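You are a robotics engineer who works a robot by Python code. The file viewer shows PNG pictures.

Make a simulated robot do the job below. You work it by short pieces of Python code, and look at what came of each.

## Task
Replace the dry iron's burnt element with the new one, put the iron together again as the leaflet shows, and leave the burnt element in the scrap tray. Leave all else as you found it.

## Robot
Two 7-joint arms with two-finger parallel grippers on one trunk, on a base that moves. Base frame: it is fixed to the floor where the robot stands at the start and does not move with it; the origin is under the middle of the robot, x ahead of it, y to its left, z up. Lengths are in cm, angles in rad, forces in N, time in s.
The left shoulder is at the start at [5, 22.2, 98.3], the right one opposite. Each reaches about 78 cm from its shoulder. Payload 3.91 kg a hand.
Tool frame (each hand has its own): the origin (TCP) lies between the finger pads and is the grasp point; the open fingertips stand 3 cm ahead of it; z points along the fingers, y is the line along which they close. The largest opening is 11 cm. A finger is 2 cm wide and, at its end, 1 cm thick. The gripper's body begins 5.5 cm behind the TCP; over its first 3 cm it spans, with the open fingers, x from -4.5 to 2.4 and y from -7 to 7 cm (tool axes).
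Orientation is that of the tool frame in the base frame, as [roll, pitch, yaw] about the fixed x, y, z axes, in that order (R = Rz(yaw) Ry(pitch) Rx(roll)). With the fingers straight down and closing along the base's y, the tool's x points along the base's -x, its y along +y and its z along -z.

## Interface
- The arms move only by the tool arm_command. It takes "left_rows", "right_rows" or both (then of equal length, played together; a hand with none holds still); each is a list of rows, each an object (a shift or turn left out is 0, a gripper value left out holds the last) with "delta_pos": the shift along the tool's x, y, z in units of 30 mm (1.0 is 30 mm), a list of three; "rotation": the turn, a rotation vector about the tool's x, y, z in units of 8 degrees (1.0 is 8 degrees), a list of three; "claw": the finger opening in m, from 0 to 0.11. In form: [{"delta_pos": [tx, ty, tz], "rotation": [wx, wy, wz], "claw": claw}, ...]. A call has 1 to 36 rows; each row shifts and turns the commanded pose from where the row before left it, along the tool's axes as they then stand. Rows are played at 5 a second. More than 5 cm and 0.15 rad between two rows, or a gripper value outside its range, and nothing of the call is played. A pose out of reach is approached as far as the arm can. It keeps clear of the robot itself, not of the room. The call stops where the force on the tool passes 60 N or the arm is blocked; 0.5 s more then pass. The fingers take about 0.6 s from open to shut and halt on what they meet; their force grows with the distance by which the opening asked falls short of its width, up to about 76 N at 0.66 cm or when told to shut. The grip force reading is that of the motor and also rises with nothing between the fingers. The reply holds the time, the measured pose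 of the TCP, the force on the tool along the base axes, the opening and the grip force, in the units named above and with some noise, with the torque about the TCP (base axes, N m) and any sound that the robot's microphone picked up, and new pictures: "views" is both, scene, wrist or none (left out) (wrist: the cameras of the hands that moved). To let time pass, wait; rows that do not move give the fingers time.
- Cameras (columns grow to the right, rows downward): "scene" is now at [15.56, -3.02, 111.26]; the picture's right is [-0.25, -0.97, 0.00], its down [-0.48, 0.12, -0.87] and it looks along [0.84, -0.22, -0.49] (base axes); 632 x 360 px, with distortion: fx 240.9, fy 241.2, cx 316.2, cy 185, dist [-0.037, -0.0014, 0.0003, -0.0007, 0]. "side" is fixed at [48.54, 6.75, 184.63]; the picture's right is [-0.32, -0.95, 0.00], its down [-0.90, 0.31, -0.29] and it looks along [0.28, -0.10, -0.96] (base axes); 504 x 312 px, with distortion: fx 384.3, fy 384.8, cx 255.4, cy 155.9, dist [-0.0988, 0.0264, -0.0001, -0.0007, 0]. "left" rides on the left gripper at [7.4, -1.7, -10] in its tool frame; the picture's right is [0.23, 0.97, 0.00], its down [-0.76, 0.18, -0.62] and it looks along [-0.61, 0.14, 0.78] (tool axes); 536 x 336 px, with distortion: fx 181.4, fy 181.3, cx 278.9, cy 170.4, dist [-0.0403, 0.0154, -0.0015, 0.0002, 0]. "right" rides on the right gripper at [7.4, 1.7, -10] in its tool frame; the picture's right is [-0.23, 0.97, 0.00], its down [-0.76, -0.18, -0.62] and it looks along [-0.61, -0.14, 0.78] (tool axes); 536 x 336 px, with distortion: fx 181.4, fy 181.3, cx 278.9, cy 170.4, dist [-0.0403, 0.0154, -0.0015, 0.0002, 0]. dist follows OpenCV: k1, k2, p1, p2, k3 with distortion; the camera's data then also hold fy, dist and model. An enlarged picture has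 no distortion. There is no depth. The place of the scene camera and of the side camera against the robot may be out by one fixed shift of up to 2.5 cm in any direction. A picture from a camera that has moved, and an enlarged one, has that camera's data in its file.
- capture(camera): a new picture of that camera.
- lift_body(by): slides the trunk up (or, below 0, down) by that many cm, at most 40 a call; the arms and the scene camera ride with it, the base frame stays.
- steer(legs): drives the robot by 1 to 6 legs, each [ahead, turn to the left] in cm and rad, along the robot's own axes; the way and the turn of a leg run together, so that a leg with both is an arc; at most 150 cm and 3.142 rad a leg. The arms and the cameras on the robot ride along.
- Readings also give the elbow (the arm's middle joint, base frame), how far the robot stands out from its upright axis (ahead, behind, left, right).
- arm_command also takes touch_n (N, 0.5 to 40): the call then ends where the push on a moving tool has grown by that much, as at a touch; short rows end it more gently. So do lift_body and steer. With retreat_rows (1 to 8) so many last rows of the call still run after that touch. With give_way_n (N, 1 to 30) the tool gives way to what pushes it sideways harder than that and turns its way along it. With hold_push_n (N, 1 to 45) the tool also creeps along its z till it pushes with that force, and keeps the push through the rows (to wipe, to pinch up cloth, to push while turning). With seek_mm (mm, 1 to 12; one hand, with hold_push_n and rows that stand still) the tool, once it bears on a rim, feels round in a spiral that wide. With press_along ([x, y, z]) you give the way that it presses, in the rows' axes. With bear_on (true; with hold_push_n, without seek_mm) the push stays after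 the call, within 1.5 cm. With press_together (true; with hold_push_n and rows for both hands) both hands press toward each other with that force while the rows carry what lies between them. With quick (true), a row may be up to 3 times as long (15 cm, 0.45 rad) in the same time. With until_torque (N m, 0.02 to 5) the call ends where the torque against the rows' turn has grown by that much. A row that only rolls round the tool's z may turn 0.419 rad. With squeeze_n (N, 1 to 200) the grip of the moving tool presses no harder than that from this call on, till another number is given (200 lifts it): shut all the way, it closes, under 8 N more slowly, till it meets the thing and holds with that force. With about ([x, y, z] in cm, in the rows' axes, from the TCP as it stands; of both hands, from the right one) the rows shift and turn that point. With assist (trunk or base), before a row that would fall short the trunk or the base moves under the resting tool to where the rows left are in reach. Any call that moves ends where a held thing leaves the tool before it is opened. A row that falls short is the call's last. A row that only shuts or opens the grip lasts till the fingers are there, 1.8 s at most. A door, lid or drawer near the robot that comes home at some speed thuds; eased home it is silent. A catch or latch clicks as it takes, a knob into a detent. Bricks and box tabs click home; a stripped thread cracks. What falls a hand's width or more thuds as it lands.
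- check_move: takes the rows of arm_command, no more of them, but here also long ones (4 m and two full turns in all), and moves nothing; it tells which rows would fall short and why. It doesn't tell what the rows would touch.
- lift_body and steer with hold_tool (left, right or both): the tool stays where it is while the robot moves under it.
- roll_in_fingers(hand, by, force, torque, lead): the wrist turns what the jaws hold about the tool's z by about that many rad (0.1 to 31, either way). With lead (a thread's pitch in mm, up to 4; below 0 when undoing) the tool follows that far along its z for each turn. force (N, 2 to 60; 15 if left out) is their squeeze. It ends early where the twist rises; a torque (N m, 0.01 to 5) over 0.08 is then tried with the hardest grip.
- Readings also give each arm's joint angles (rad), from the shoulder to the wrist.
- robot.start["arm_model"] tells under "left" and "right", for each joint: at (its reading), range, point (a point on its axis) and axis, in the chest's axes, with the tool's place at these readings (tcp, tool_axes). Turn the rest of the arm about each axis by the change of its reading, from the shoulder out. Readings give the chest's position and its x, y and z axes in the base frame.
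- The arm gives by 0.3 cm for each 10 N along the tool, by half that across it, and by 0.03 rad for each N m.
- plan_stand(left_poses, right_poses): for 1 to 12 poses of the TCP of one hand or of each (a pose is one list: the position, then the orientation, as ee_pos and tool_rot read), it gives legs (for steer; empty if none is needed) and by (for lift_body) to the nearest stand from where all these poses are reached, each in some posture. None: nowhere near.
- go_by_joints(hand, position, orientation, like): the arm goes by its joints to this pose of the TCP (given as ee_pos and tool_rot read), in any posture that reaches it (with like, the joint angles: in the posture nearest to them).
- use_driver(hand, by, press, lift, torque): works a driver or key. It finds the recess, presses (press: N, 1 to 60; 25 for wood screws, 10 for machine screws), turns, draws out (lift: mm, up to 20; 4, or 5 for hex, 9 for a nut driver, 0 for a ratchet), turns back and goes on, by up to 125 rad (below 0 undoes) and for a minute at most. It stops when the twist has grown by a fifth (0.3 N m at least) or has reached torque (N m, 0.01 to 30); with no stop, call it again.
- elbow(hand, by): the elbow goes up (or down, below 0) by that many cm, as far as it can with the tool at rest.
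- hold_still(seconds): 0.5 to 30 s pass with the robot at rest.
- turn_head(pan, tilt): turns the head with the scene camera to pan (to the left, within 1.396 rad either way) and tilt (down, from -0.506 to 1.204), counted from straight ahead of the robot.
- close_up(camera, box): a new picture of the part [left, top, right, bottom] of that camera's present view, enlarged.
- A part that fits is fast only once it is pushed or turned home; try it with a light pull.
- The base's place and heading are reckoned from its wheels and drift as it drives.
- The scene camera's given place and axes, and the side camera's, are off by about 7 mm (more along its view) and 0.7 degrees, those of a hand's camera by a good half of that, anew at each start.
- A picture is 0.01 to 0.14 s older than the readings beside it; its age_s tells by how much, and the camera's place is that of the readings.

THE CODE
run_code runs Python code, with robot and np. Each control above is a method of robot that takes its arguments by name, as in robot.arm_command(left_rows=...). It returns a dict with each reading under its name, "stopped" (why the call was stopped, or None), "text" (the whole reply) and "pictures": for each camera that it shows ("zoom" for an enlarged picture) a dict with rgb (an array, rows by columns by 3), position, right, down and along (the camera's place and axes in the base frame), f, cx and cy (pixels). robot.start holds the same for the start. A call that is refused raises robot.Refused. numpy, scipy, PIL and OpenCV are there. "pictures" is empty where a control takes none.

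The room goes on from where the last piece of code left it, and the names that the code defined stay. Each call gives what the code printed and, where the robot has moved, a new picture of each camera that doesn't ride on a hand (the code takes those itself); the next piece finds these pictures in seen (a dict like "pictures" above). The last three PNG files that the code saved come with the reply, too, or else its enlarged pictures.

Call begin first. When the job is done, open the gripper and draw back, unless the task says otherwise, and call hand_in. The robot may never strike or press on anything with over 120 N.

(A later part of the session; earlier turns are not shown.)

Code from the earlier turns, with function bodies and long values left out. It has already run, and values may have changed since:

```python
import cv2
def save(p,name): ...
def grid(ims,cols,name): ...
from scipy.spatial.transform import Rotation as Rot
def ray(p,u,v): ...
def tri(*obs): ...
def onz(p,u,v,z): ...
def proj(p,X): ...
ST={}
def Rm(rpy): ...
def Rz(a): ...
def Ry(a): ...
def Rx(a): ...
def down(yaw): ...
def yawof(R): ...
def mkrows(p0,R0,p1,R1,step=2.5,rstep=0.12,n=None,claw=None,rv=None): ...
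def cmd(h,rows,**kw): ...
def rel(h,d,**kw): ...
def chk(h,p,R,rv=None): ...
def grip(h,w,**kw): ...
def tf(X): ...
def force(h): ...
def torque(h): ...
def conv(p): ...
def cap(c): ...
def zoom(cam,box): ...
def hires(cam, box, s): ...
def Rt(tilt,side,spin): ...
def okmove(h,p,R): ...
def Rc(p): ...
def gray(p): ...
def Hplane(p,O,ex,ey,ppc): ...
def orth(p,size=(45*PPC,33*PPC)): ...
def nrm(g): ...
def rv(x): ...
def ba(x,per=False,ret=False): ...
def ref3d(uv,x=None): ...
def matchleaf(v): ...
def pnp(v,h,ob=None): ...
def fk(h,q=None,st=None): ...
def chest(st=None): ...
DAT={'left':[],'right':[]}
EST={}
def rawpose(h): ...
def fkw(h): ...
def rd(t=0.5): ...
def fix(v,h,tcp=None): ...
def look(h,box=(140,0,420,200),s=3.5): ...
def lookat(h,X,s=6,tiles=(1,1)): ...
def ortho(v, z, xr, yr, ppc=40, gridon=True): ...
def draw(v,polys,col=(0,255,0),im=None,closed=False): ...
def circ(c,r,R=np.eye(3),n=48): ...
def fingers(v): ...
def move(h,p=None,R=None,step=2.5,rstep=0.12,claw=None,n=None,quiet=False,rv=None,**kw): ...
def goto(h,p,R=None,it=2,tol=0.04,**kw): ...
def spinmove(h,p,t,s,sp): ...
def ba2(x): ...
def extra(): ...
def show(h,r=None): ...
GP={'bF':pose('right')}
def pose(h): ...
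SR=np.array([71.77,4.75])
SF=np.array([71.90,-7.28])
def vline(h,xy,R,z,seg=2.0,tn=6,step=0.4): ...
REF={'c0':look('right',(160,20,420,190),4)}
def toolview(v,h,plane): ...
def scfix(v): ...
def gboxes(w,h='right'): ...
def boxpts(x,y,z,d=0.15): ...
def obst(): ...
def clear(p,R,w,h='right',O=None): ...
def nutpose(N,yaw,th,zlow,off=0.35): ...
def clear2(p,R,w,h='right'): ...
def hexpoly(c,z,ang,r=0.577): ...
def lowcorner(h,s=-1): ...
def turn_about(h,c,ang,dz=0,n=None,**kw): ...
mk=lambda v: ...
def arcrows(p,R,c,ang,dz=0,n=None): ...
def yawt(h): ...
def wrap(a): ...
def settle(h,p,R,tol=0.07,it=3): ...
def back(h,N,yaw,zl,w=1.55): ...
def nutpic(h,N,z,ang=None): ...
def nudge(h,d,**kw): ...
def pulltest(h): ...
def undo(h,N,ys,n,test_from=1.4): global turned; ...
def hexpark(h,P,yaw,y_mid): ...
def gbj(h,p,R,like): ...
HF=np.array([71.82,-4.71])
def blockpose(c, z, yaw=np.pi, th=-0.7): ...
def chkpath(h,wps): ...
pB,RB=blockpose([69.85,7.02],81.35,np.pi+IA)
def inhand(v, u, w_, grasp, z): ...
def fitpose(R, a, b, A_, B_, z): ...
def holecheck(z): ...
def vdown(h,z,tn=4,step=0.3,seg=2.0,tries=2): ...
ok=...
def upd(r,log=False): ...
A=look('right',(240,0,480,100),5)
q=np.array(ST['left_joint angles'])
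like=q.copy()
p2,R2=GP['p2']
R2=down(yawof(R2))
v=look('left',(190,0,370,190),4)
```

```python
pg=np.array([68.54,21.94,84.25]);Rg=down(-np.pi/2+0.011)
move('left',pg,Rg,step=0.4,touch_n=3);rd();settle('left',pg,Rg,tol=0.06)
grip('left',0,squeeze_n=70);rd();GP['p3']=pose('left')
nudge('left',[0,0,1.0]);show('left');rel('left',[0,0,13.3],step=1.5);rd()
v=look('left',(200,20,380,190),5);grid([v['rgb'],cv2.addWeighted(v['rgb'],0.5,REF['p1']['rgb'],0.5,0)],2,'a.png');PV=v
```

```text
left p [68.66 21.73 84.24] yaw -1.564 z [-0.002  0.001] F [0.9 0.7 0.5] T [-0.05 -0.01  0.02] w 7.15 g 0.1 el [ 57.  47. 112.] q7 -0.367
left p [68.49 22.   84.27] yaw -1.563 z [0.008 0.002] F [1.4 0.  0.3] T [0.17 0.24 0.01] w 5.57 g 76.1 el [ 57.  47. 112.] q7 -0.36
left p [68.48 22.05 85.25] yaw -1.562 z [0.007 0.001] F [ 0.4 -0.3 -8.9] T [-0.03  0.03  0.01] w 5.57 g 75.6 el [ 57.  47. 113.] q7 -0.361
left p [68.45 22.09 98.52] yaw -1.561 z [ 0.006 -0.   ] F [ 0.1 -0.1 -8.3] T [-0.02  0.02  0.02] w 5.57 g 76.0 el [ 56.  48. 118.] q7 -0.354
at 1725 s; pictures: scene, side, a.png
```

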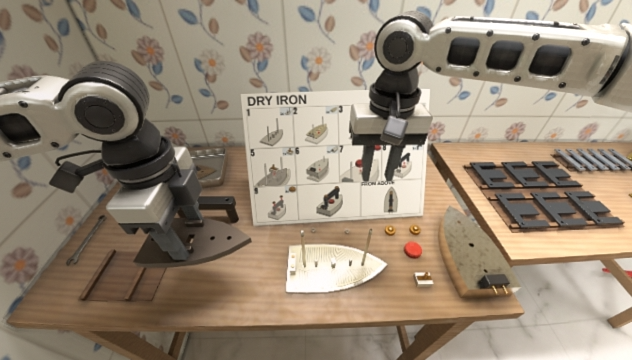

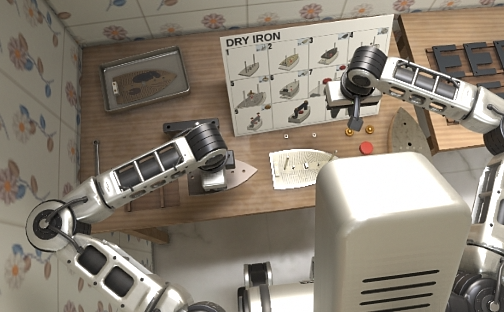

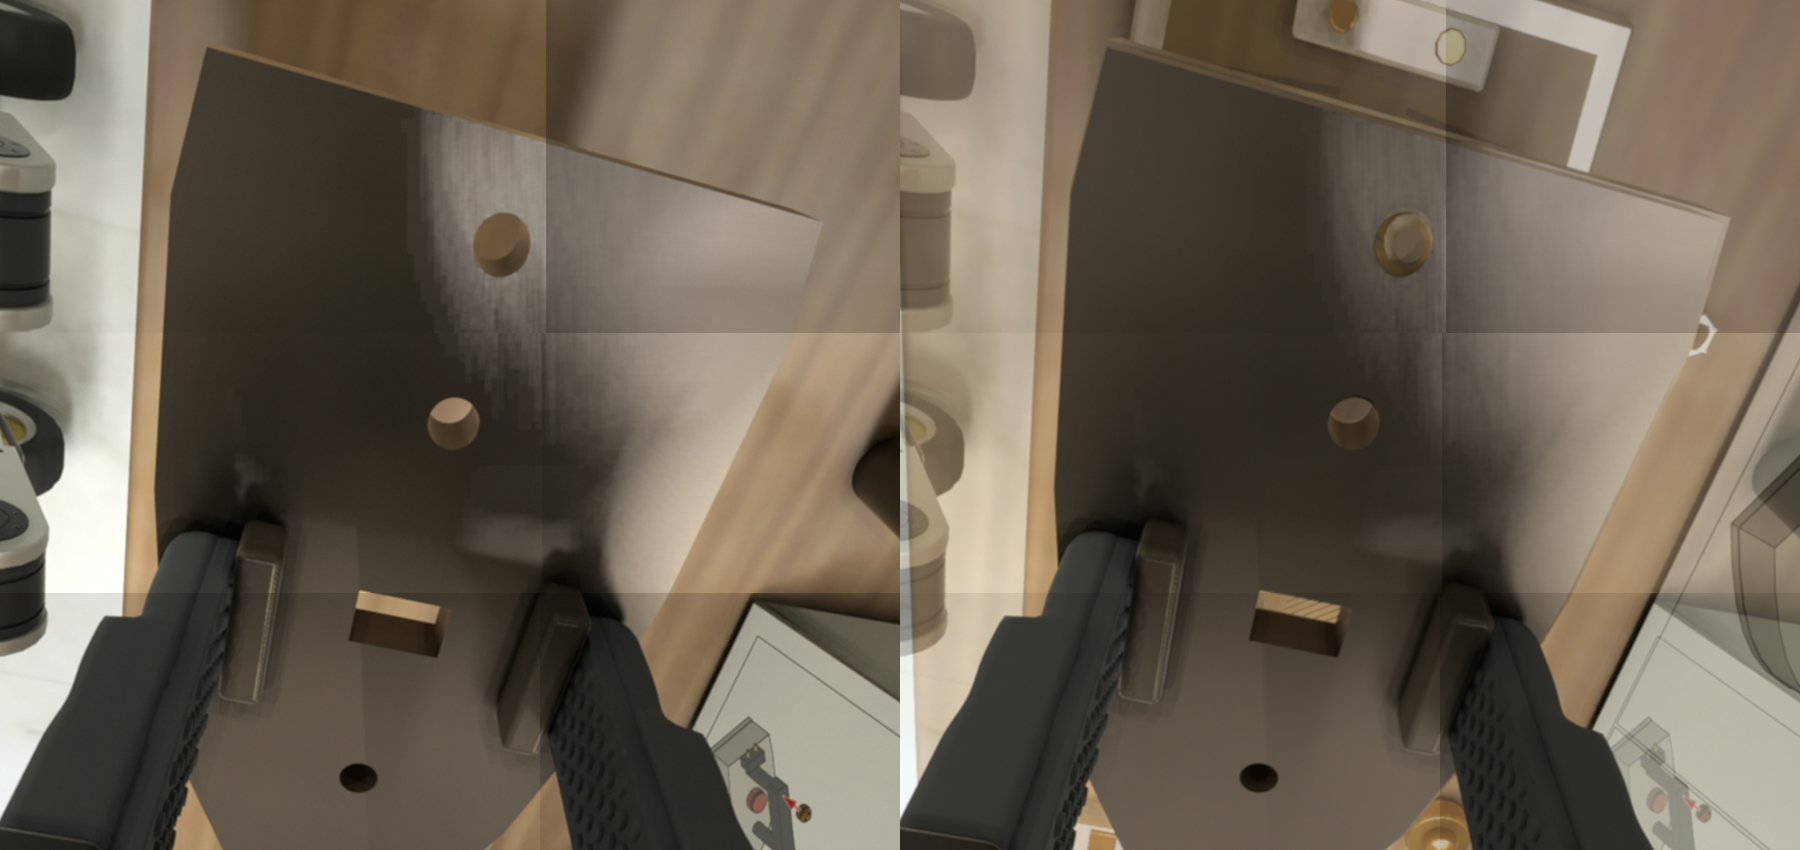

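```python
goto('right',[79.4,-14,101],down(0),it=0)
Rp=down(-np.pi/2+0.011)
goto('left',[71.8,-1.17,98.8],Rp,it=1,step=1.5)
goto('left',[71.8,-1.17,97.25],Rp,it=3,step=0.4,touch_n=3)
def holes2(zs,zh):
    a=lookat('right',[*SF,zs],6);b=lookat('left',[*SR,zs],6)
    grid([ortho(v,z,(S[0]-1,S[0]+1),(S[1]-1,S[1]+1),165) for z in(zs,zh) for v,S in((a,SF),(b,SR))],4,'a.png');print(np.round(a['position'],1),np.round(b['position'],1))
holes2(92.6,pose('left')[0][2]-3.25)
```

```text
right p [ 79.47 -13.98 101.02] yaw 0.002 z [ 0.002 -0.002] F [-0.3 -0.2  0.1] T [-0.    0.01  0.04] w 3.09 g 0.0 el [ 61. -36. 121.] q7 0.948
left p [71.8  -1.21 98.71] yaw -1.561 z [-0.005  0.   ] F [ 0.5 -0.3 -8.4] T [-0.02 -0.02 -0.01] w 5.57 g 76.3 el [ 67.  27. 117.] q7 -0.091
left p [71.83 -1.15 97.26] yaw -1.561 z [0.002 0.008] F [-0.2 -0.2 -8.5] T [-0.05 -0.01  0.01] w 5.57 g 76.0 el [ 67.  27. 116.] q7 -0.087
[ 71.9 -12.5 111.7] [ 69.9   6.4 107.8]
at 1737 s; pictures: scene, side, a.png
```

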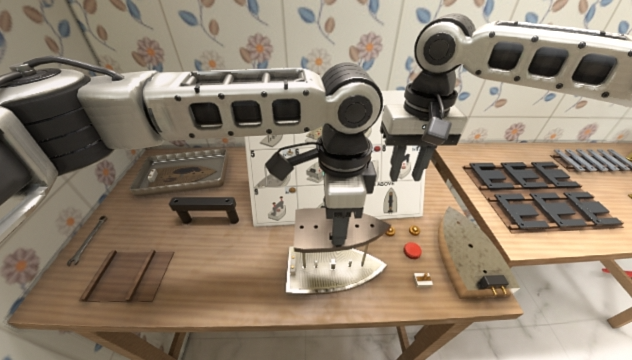

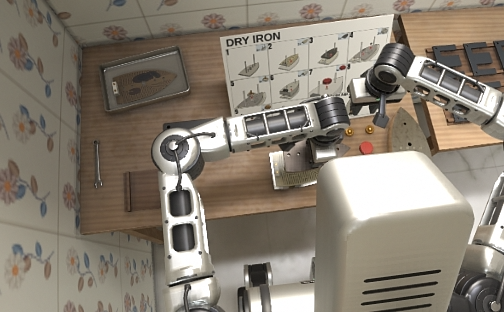

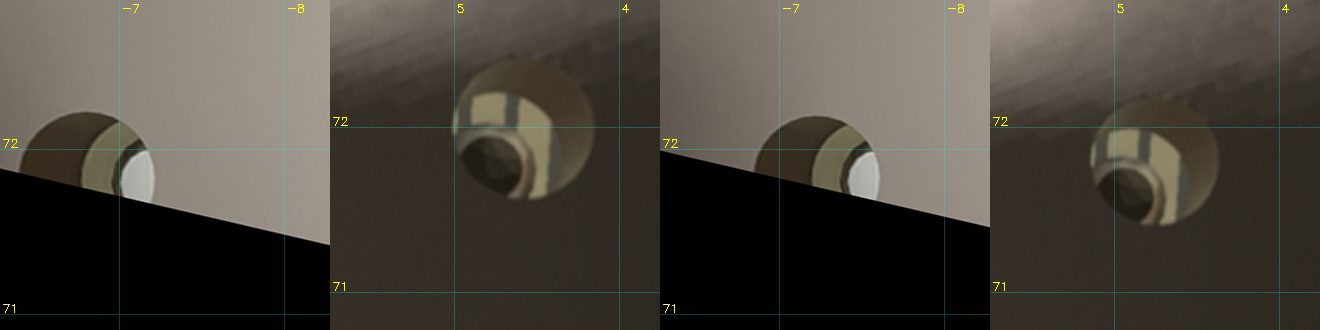

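```python
ok=vdown('left',95.5,tn=4,step=0.12,seg=1.0,tries=1)
if ok: ok=vdown('left',87.4,tn=5,step=0.3,seg=2.0,tries=2)
v=look('left',(200,20,380,190),5);save(v,'a.png');save(zoom('scene',[270,195,400,305]),'c.png')
```

```text
left p [71.81 -1.08 96.28] yaw -1.560 z [0.003 0.008] F [-0.2  0.2 -8.6] T [-0.04  0.01 -0.01] w 5.57 g 76.1 el [ 67.  27. 116.] q7 -0.087
left p [71.74 -1.18 95.47] yaw -1.560 z [0.003 0.007] F [ 0.  -0.1 -9. ] T [-0.01 -0.02  0.01] w 5.57 g 75.6 el [ 67.  27. 116.] q7 -0.087
left p [71.77 -1.23 93.46] yaw -1.561 z [0.002 0.007] F [-0.2 -0.1 -8.6] T [-0.    0.01  0.03] w 5.57 g 75.9 el [ 67.  27. 115.] q7 -0.093
left p [71.69 -1.05 91.44] yaw -1.562 z [0.003 0.008] F [ 0.3 -0.1 -8.7] T [-0.04  0.02  0.02] w 5.57 g 76.1 el [ 67.  27. 114.] q7 -0.098
left p [71.66 -1.   89.37] yaw -1.561 z [0.001 0.008] F [ 0.  -0.3 -8.7] T [-0.04 -0.01 -0.03] w 5.57 g 75.9 el [ 67.  27. 113.] q7 -0.103
left p [71.77 -1.   87.43] yaw -1.562 z [0.002 0.008] F [ 0.1 -0.1 -8.8] T [-0.04  0.    0.05] w 5.57 g 75.9 el [ 66.  26. 112.] q7 -0.115
at 1751 s; pictures: scene, side, a.png, c.png
```

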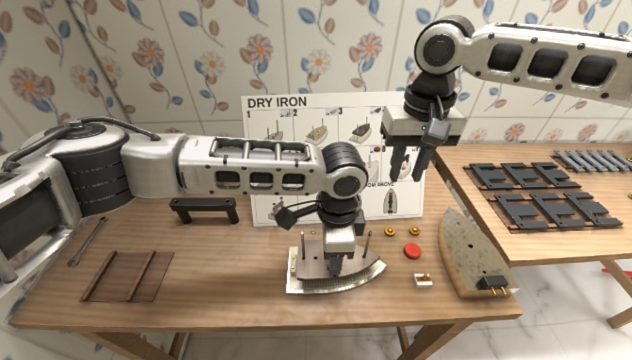

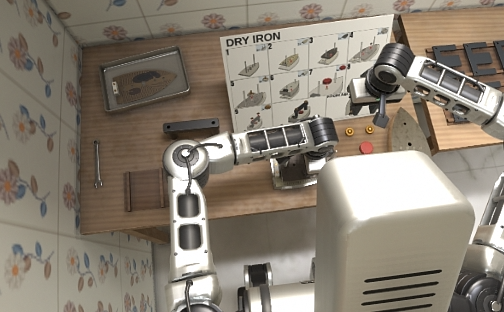

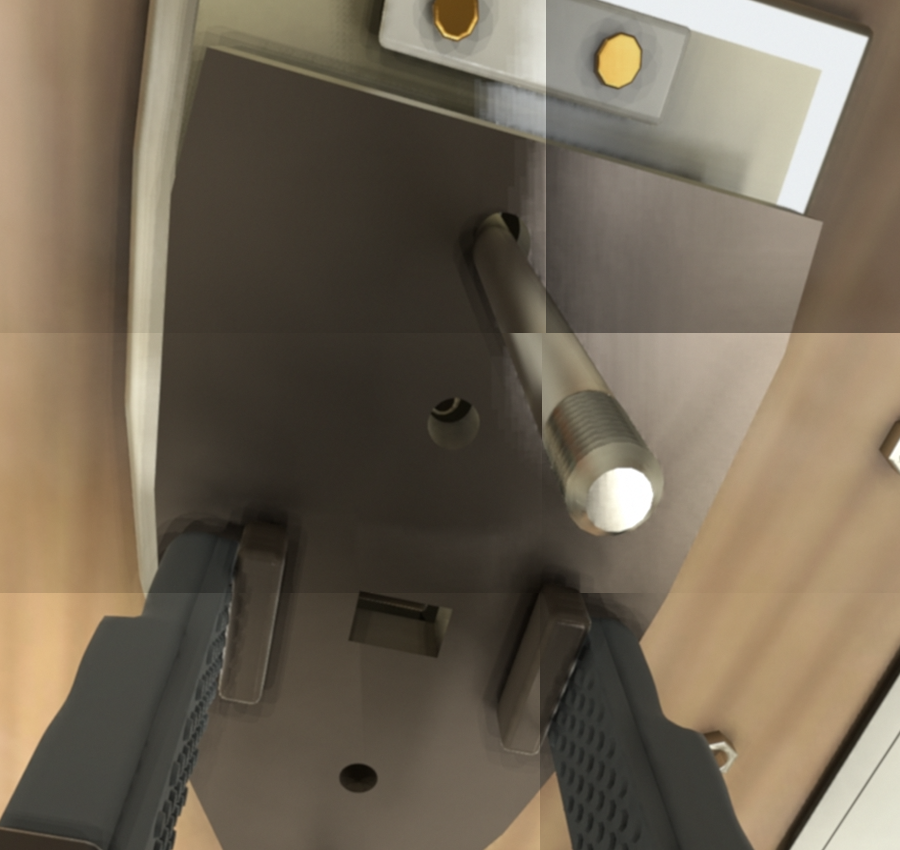

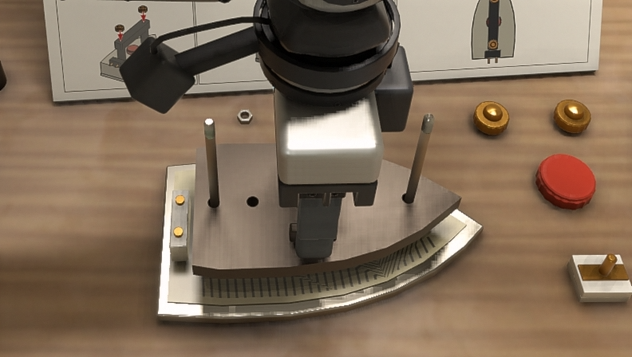

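```python
nudge('left',[0,-0.08,0])
ok=vdown('left',84.9,tn=5,step=0.12,seg=0.8,tries=1)
for i in range(3):
    nudge('left',[0,0,-0.15]);show('left')
    if force('left')[2]>2: break
v=look('left',(200,20,380,190),5);grid([v['rgb'],REF['p0']['rgb']],2,'a.png')
```

```text
left p [71.74 -1.26 86.67] yaw -1.563 z [0.002 0.006] F [-0.2  0.3 -8.4] T [-0.07 -0.02 -0.02] w 5.57 g 75.7 el [ 66.  26. 111.] q7 -0.117
left p [71.79 -1.16 85.9 ] yaw -1.561 z [0.002 0.008] F [-0.   0.2 -8.5] T [-0.03  0.01  0.03] w 5.57 g 75.8 el [ 66.  26. 111.] q7 -0.122
left p [71.77 -1.21 85.29] yaw -1.563 z [0.004 0.003] F [-0.9  0.8 -4.3] T [-0.15 -0.1  -0.02] w 5.57 g 76.2 el [ 66.  26. 111.] q7 -0.124
left p [71.68 -1.09 85.31] yaw -1.562 z [0.004 0.003] F [ 0.3 -0.2 -8.1] T [-0.03  0.01  0.01] w 5.57 g 76.4 el [ 66.  26. 111.] q7 -0.12
stopped
left p [71.77 -1.07 85.35] yaw -1.563 z [0.006 0.003] F [-0.3  0.4 -3.9] T [ 0.12  0.1  -0.02] w 5.57 g 76.2 el [ 66.  26. 111.] q7 -0.122
left p [71.73 -1.17 85.41] yaw -1.563 z [0.006 0.001] F [-0.2  0.6 -0.7] T [0.44 0.32 0.01] w 5.57 g 76.2 el [ 66.  27. 111.] q7 -0.122
left p [71.77 -1.17 85.4 ] yaw -1.563 z [0.005 0.002] F [-0.5  0.6  4.3] T [-0.41 -0.24 -0.02] w 5.57 g 76.2 el [ 66.  27. 111.] q7 -0.124
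at 1763 s; pictures: scene, side, a.png
```

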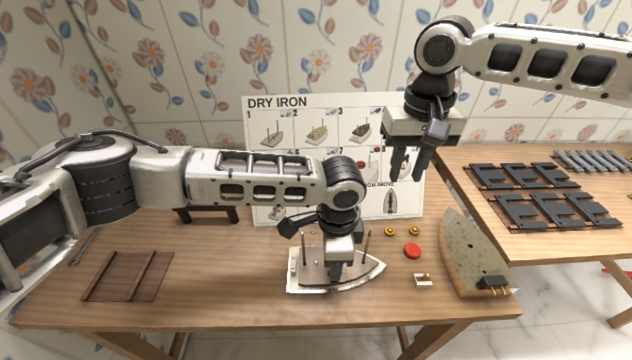

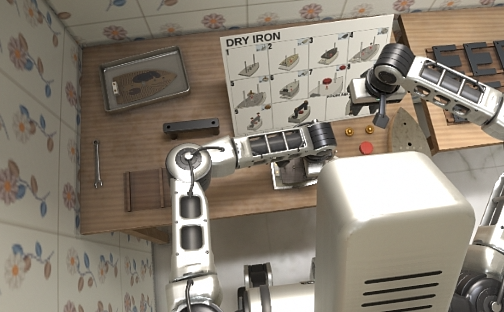

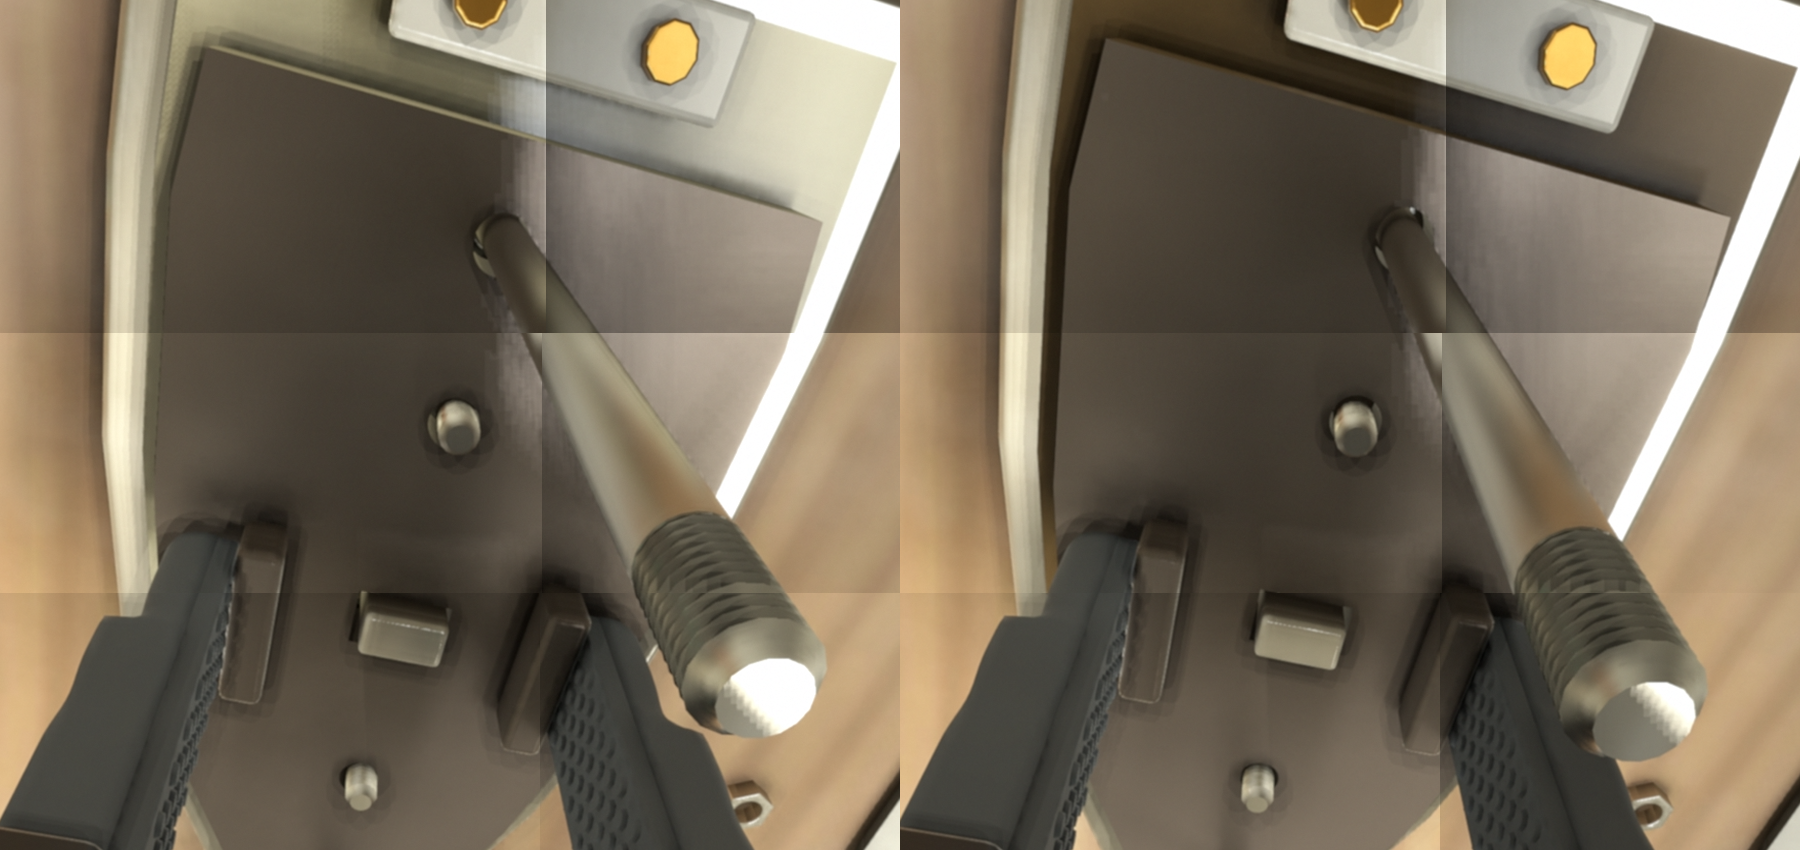

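```python
nudge('left',[0,0,0.12]);grip('left',7.2);rd();show('left')
rel('left',[0,0,3],step=0.5,touch_n=4);rel('left',[0,0,12]);rd()
goto('left',[72,24,104],down(-np.pi/2),it=0)
goto('right',[78.5,0,99],down(0),it=0);A=look('right',(170,0,400,100),5);save(ortho(A,82.05,(66,83),(-12,9),50),'b.png');TOP=A
goto('right',[65,-1.3,93],Rt(0.6,0,0),it=0);C=lookat('right',[71.8,-1.3,83],5,(2,2));save(C,'c.png');SIDE=C
```

```text
left p [71.7  -1.24 85.37] yaw -1.564 z [0.006 0.004] F [-0.4 -0.1 -1.6] T [-0.01 -0.   -0.02] w 7.25 g 0.1 el [ 66.  26. 111.] q7 -0.122
left p [71.7  -1.24 85.36] yaw -1.564 z [0.006 0.004] F [ 0.2 -0.1 -0.1] T [-0.01  0.03  0.01] w 7.25 g 0.0 el [ 66.  26. 111.] q7 -0.122
left p [71.75 -1.14 87.84] yaw -1.563 z [0.005 0.004] F [0.4 0.2 0.1] T [ 0.01  0.02 -0.01] w 7.25 g 0.1 el [ 67.  27. 112.] q7 -0.113
left p [71.63 -1.1  99.77] yaw -1.563 z [0.004 0.003] F [ 1.   0.7 -0.1] T [-0.01 -0.   -0.03] w 7.25 g 0.1 el [ 67.  27. 117.] q7 -0.084
left p [ 72.15  23.94 104.27] yaw -1.571 z [ 0.002 -0.001] F [-0.3 -0.2  0. ] T [0.01 0.03 0.02] w 7.25 g 0.1 el [ 56.  48. 119.] q7 -0.51
right p [78.62  0.17 99.01] yaw 0.004 z [ 0.001 -0.001] F [ 0.1 -0.   0.1] T [-0.03 -0.01 -0.02] w 3.09 g 0.2 el [ 66. -26. 120.] q7 1.176
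right p [64.93 -1.32 93.19] yaw -0.002 z [ 0.564 -0.001] F [-0.2 -0.5 -0.5] T [ 0.04 -0.    0.  ] w 3.09 g 0.1 el [ 66. -26. 119.] q7 2.173
at 1777 s; pictures: scene, side, b.png, c.png
```

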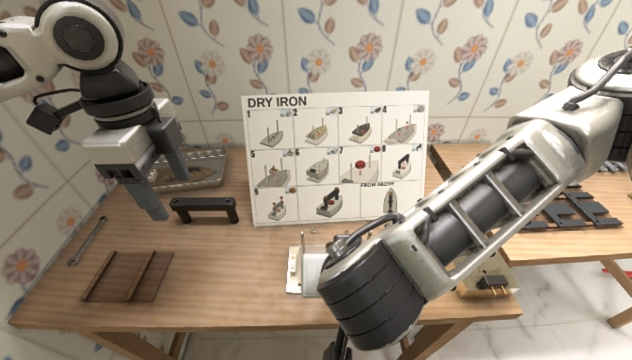

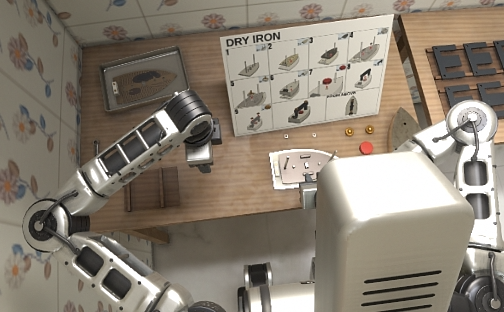

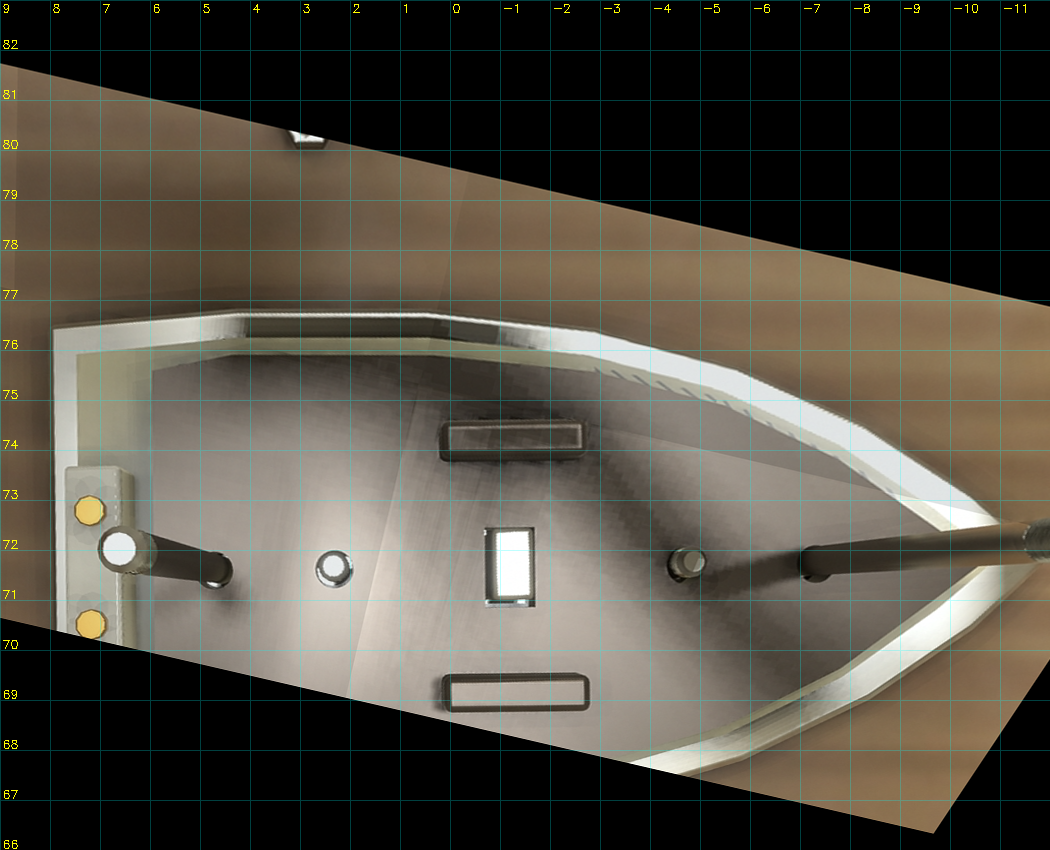

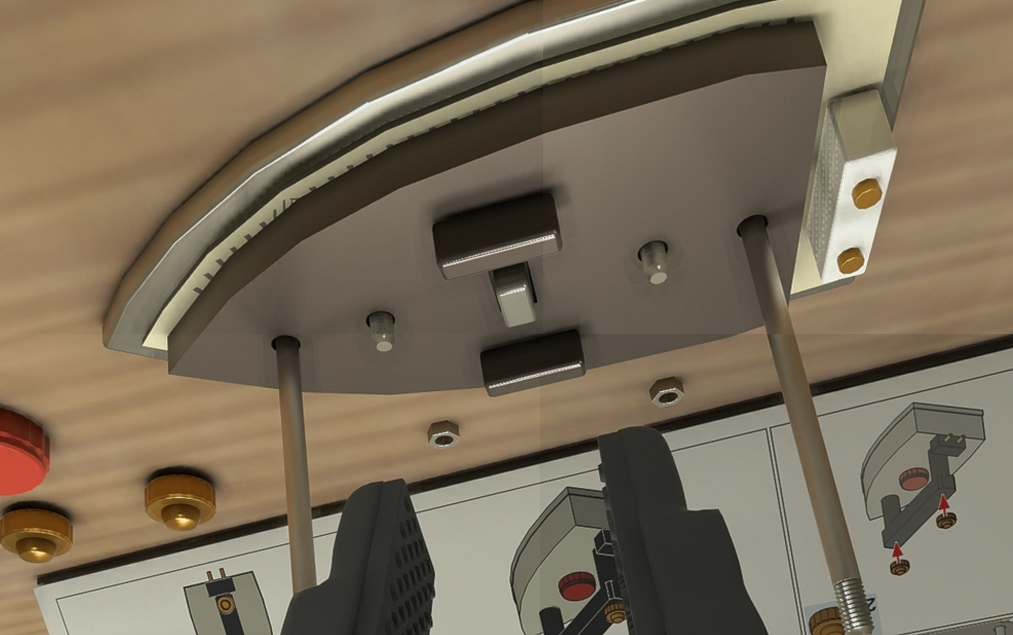

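```python
goto('right',[70,-3,99],down(0),it=0,claw=1.8)
P=np.array([80.88,-5.08])
p,R=nutpose(P,np.radians(90),-0.2,80.0,0.6)
goto('right',[p[0],p[1],98],R,it=0)
goto('right',p+[0,0,1.3],R,it=1,step=1.5)
v=lookat('right',[*P,80.4],6);grid([draw(v,[hexpoly(P,80.42,np.radians(90))]),ortho(v,80.42,(P[0]-1,P[0]+1),(P[1]-1,P[1]+1),165)],2,'a.png')
```

```text
right p [70.02 -3.2  98.78] yaw -0.004 z [-0.     0.007] F [ 0.1  0.1 -0.6] T [-0.    0.02 -0.01] w 2.13 g 5.1 el [ 64. -31. 122.] q7 1.426
right p [80.91 -4.76 98.06] yaw 1.576 z [-0.001 -0.2  ] F [-0.2  0.1  0. ] T [ 0.02 -0.03  0.03] w 1.84 g 0.0 el [ 66. -25. 121.] q7 -0.483
right p [80.89 -4.92 84.46] yaw 1.566 z [-0.001 -0.201] F [-0.1  0.1  0. ] T [0.01 0.   0.02] w 1.84 g 0.1 el [ 66. -24. 113.] q7 -0.482
at 1787 s; pictures: scene, side, a.png
```

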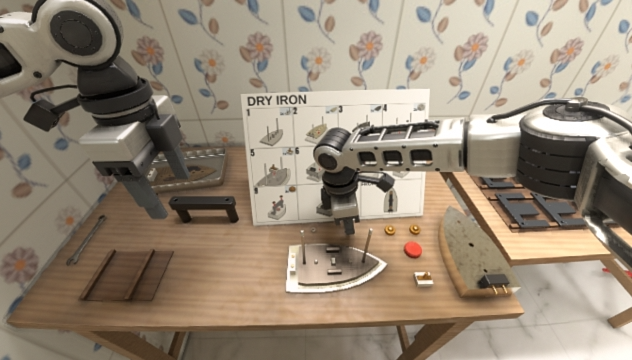

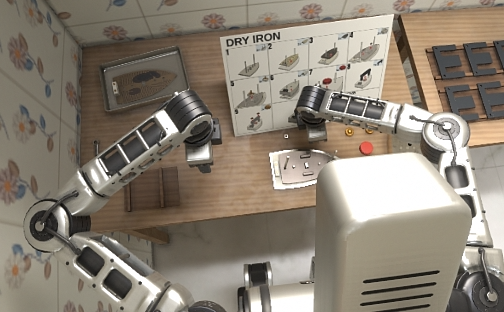

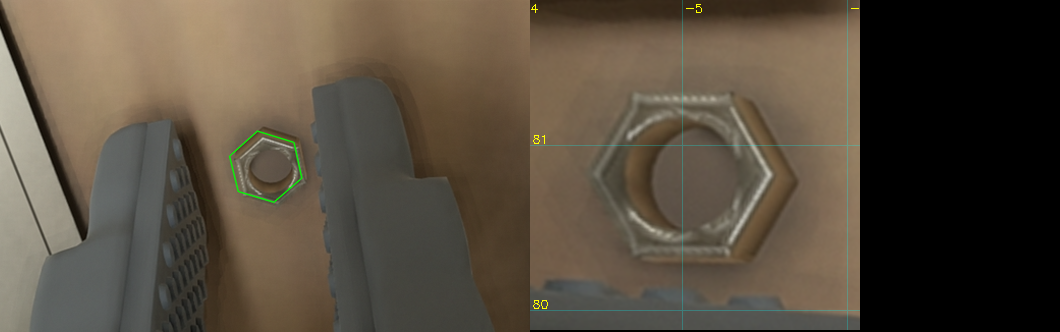

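```python
def hexpick(P,yaw):
    h='right';p,R=nutpose(P,yaw,-0.2,80.0,0.6)
    goto(h,p+[0,0,0.6],R,it=2,step=0.5)
    nudge(h,[0,0,-0.35]);r=cmd(h,mkrows(np.zeros(3),R,np.array([0,0,-0.6]),R,step=0.06),touch_n=2.5);rd();print(r['stopped'] is not None,lowcorner(h),force(h))
    nudge(h,[0,0,0.04])
    cmd(h,[{'claw':0},{},{}],squeeze_n=20);rd();show(h);g=pose(h)
    v0=lookat(h,[*P,80.42],6)
    nudge(h,[0,0,1.0]);v1=lookat(h,[*P,81.42],6);show(h)
    grid([cv2.resize(v0['rgb'][66:266,165:365],None,fx=3,fy=3),cv2.resize(v1['rgb'][66:266,165:365],None,fx=3,fy=3)],2,'a.png')
    return g,v0,v1
GN,v0,v1=hexpick(np.array([80.82,-5.0]),np.radians(90))
```

```text
right p [80.83 -4.79 83.71] yaw 1.564 z [ 0.007 -0.203] F [-0.3  0.3  0.2] T [ 0.02  0.   -0.02] w 1.84 g 0.0 el [ 66. -23. 113.] q7 -0.473
True [80.915 -4.366 80.032] [ 0.146 -0.06  -0.16 ]
right p [80.88 -4.75 83.17] yaw 1.564 z [ 0.009 -0.201] F [0.  0.1 0.3] T [ 0.   -0.02  0.  ] w 0.9 g 47.8 el [ 66. -23. 112.] q7 -0.476
right p [80.92 -4.69 84.25] yaw 1.564 z [ 0.007 -0.201] F [-0.1  0.1 -0.4] T [-0.03 -0.02 -0.03] w 0.9 g 47.3 el [ 66. -23. 113.] q7 -0.473
at 1800 s; pictures: scene, side, a.png
```

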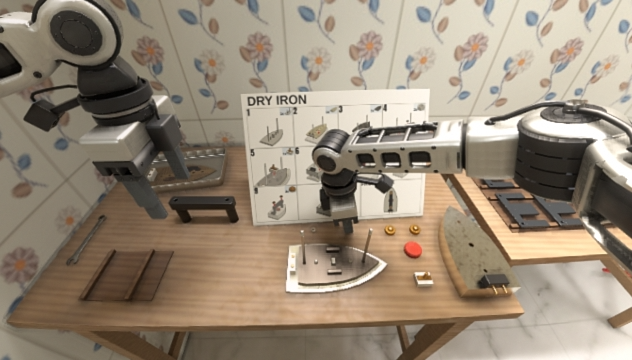

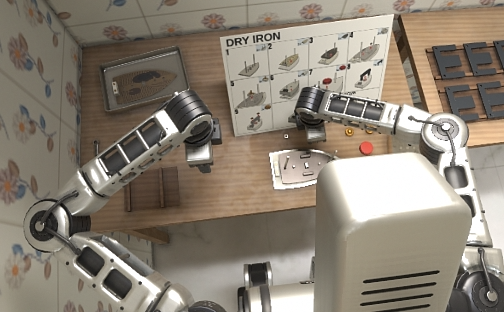

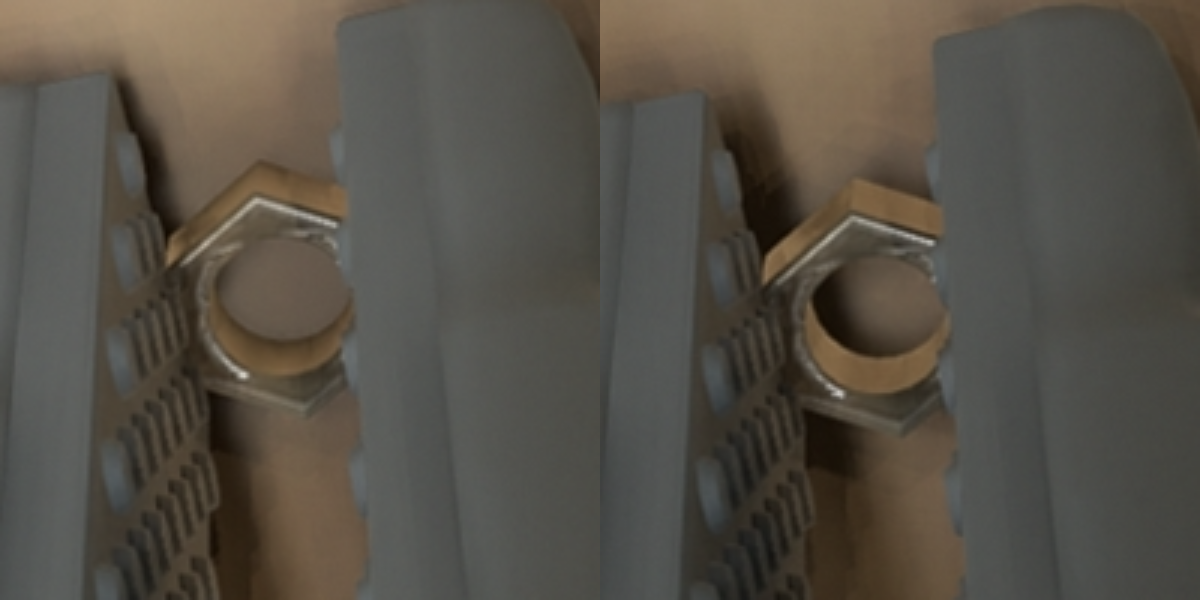

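```python
nh=inhand(v0,259.3,167.7,GN,80.42);print(nh,GN[0]+GN[1]@nh)
def nutat(N,ztop,yaw):
    R=Rz(yaw-np.arctan2(-GN[1][0,1],GN[1][1,1]))@GN[1]
    return np.array([N[0],N[1],ztop])-R@nh,R
h='right'
rel(h,[0,0,13.5],step=2);rd()
p,R=nutat(HF,84.4,np.radians(92))
goto(h,[p[0],p[1],98],R,it=0,step=2);goto(h,p+[0,0,2],R,it=1,step=1,touch_n=4);goto(h,p,R,it=1,step=0.5,touch_n=3)
v=lookat(h,[*HF,82.8],6);pp,RR=pose(h);nn=pp+RR@nh
grid([draw(v,[circ(nn,0.35),circ([*HF,82.77],0.2)]),ortho(v,82.77,(HF[0]-1,HF[0]+1),(HF[1]-1,HF[1]+1),165),ortho(v,nn[2],(HF[0]-1,HF[0]+1),(HF[1]-1,HF[1]+1),165)],3,'a.png');print(nn)
```

```text
[-0.308 -0.001  2.746] [80.908 -4.998 80.42 ]
right p [80.98 -4.59 97.82] yaw 1.564 z [ 0.007 -0.201] F [ 0.7 -0.9 -0.2] T [ 0.   -0.02  0.05] w 0.9 g 47.8 el [ 66. -25. 120.] q7 -0.466
right p [71.87 -4.67 97.81] yaw 1.609 z [ 0.009 -0.202] F [ 0.1 -0.4  0. ] T [-0.02 -0.02  0.03] w 0.9 g 48.2 el [ 65. -28. 120.] q7 -0.202
right p [71.87 -4.49 89.18] yaw 1.598 z [ 0.015 -0.199] F [-0.1 -0.1 -0. ] T [-0.05 -0.03  0.01] w 0.9 g 47.8 el [ 65. -28. 116.] q7 -0.178
right p [71.82 -4.42 87.08] yaw 1.603 z [ 0.013 -0.203] F [ 0.1 -0.3 -0. ] T [-0.01 -0.02  0.  ] w 0.9 g 48.1 el [ 65. -27. 115.] q7 -0.183
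[71.846 -4.679 84.325]
at 1813 s; pictures: scene, side, a.png
```

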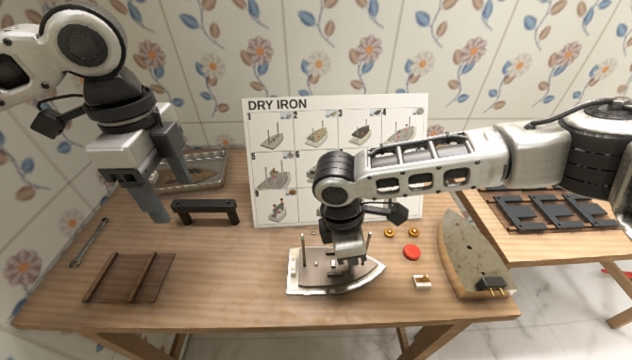

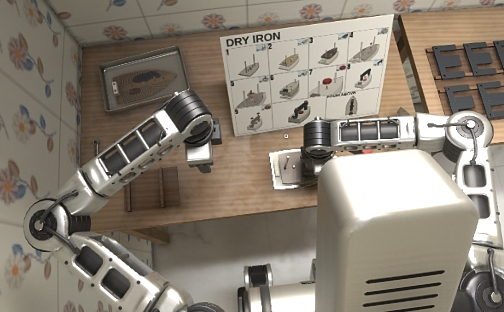

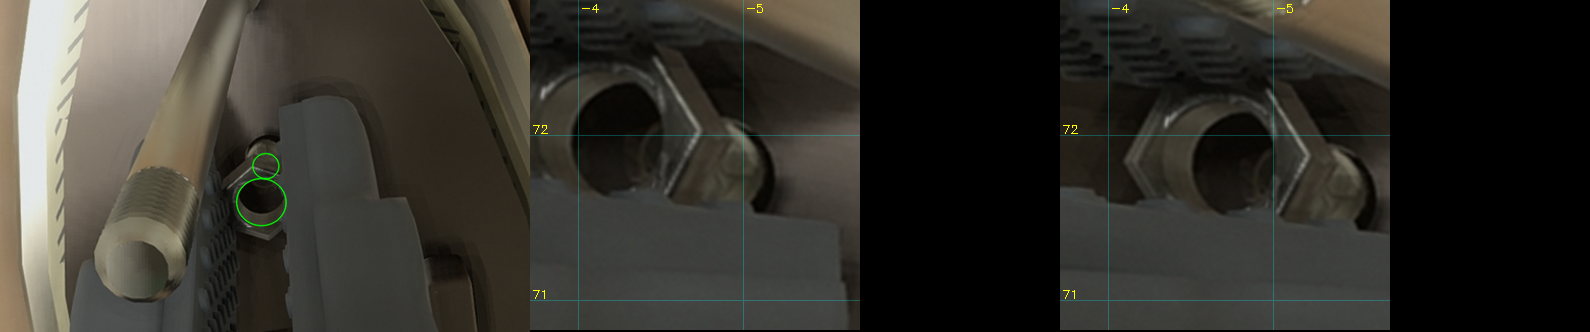

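```python
def nutview(N,name='a.png'):
    v=lookat(h,[*N,82.8],6);pp,RR=pose(h);nn=pp+RR@nh
    grid([cv2.resize(draw(v,[circ(nn,0.35),circ([*N,82.77],0.2)])[86:246,185:345],None,fx=3,fy=3,interpolation=cv2.INTER_CUBIC),cv2.convertScaleAbs(ortho(v,82.77,(N[0]-.8,N[0]+.8),(N[1]-.8,N[1]+.8),300),alpha=1.8),cv2.convertScaleAbs(ortho(v,nn[2],(N[0]-.8,N[0]+.8),(N[1]-.8,N[1]+.8),300),alpha=1.8)],3,name);print('nut top',nn);return v
nudge(h,[-0.03,-0.03,-0.85],touch_n=2.5);show(h);v=nutview(HF)
```

```text
right p [71.78 -4.5  86.35] yaw 1.601 z [ 0.014 -0.203] F [0.2 0.5 0. ] T [ 0.    0.   -0.01] w 0.9 g 48.4 el [ 65. -27. 114.] q7 -0.183
nut top [71.807 -4.759 83.596]
at 1815 s; pictures: scene, side, a.png
```

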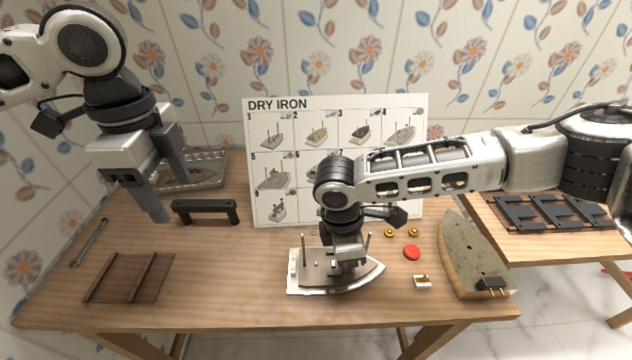

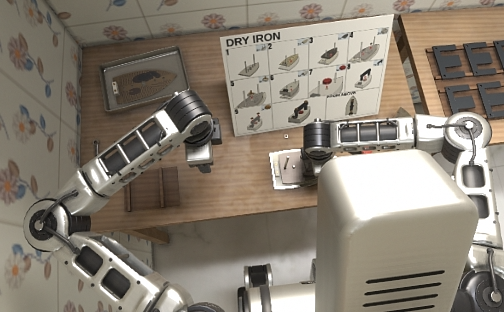

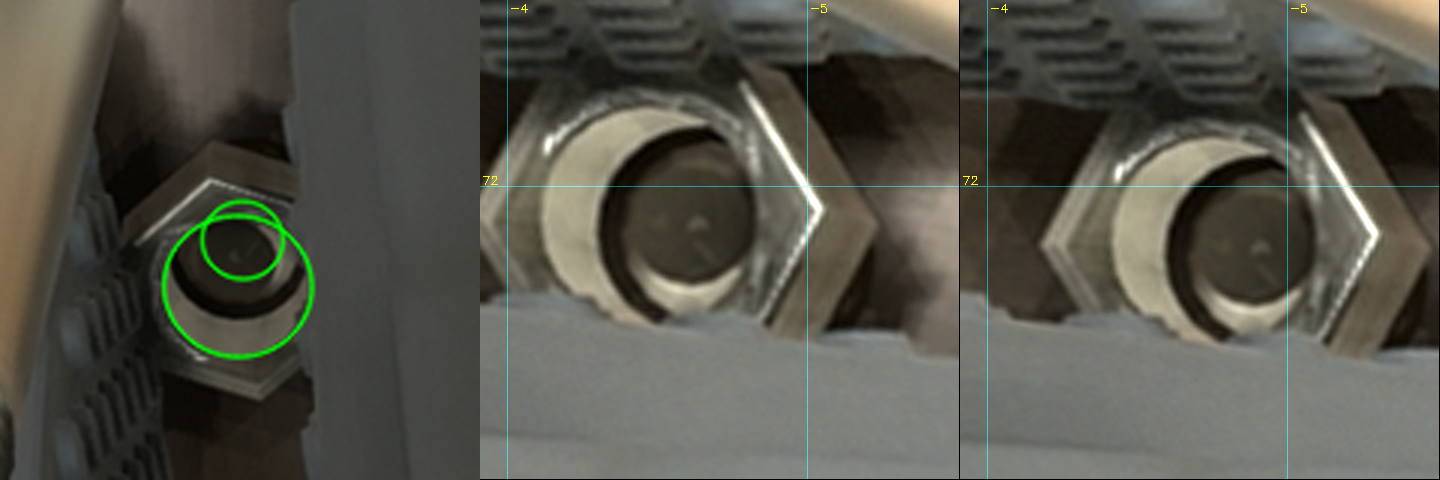

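```python
nudge(h,[0.06,0.11,-0.15],touch_n=2.5);show(h);v=nutview(HF,'b.png')
R=pose(h)[1];r=cmd(h,mkrows(np.zeros(3),R,np.array([0,0,-0.75]),R,step=0.05),touch_n=2.5);print(r['stopped']);rd();show(h);v=nutview(HF)
```

```text
right p [71.78 -4.36 86.17] yaw 1.603 z [ 0.015 -0.203] F [0.1 0.4 0. ] T [-0.02 -0.04  0.02] w 0.9 g 48.1 el [ 65. -27. 114.] q7 -0.183
nut top [71.811 -4.622 83.422]
stopped in row 10 (right hand): the force on the tool changed by as much as was asked; the commanded pose now lies on the row's line, as far along as the tool got
right p [71.81 -4.35 85.75] yaw 1.603 z [ 0.013 -0.202] F [ 0.1 -0.2 -0.3] T [-0.    0.06  0.  ] w 0.9 g 47.4 el [ 65. -27. 114.] q7 -0.187
nut top [71.836 -4.601 82.996]
at 1819 s; pictures: scene, side, b.png, a.png
```

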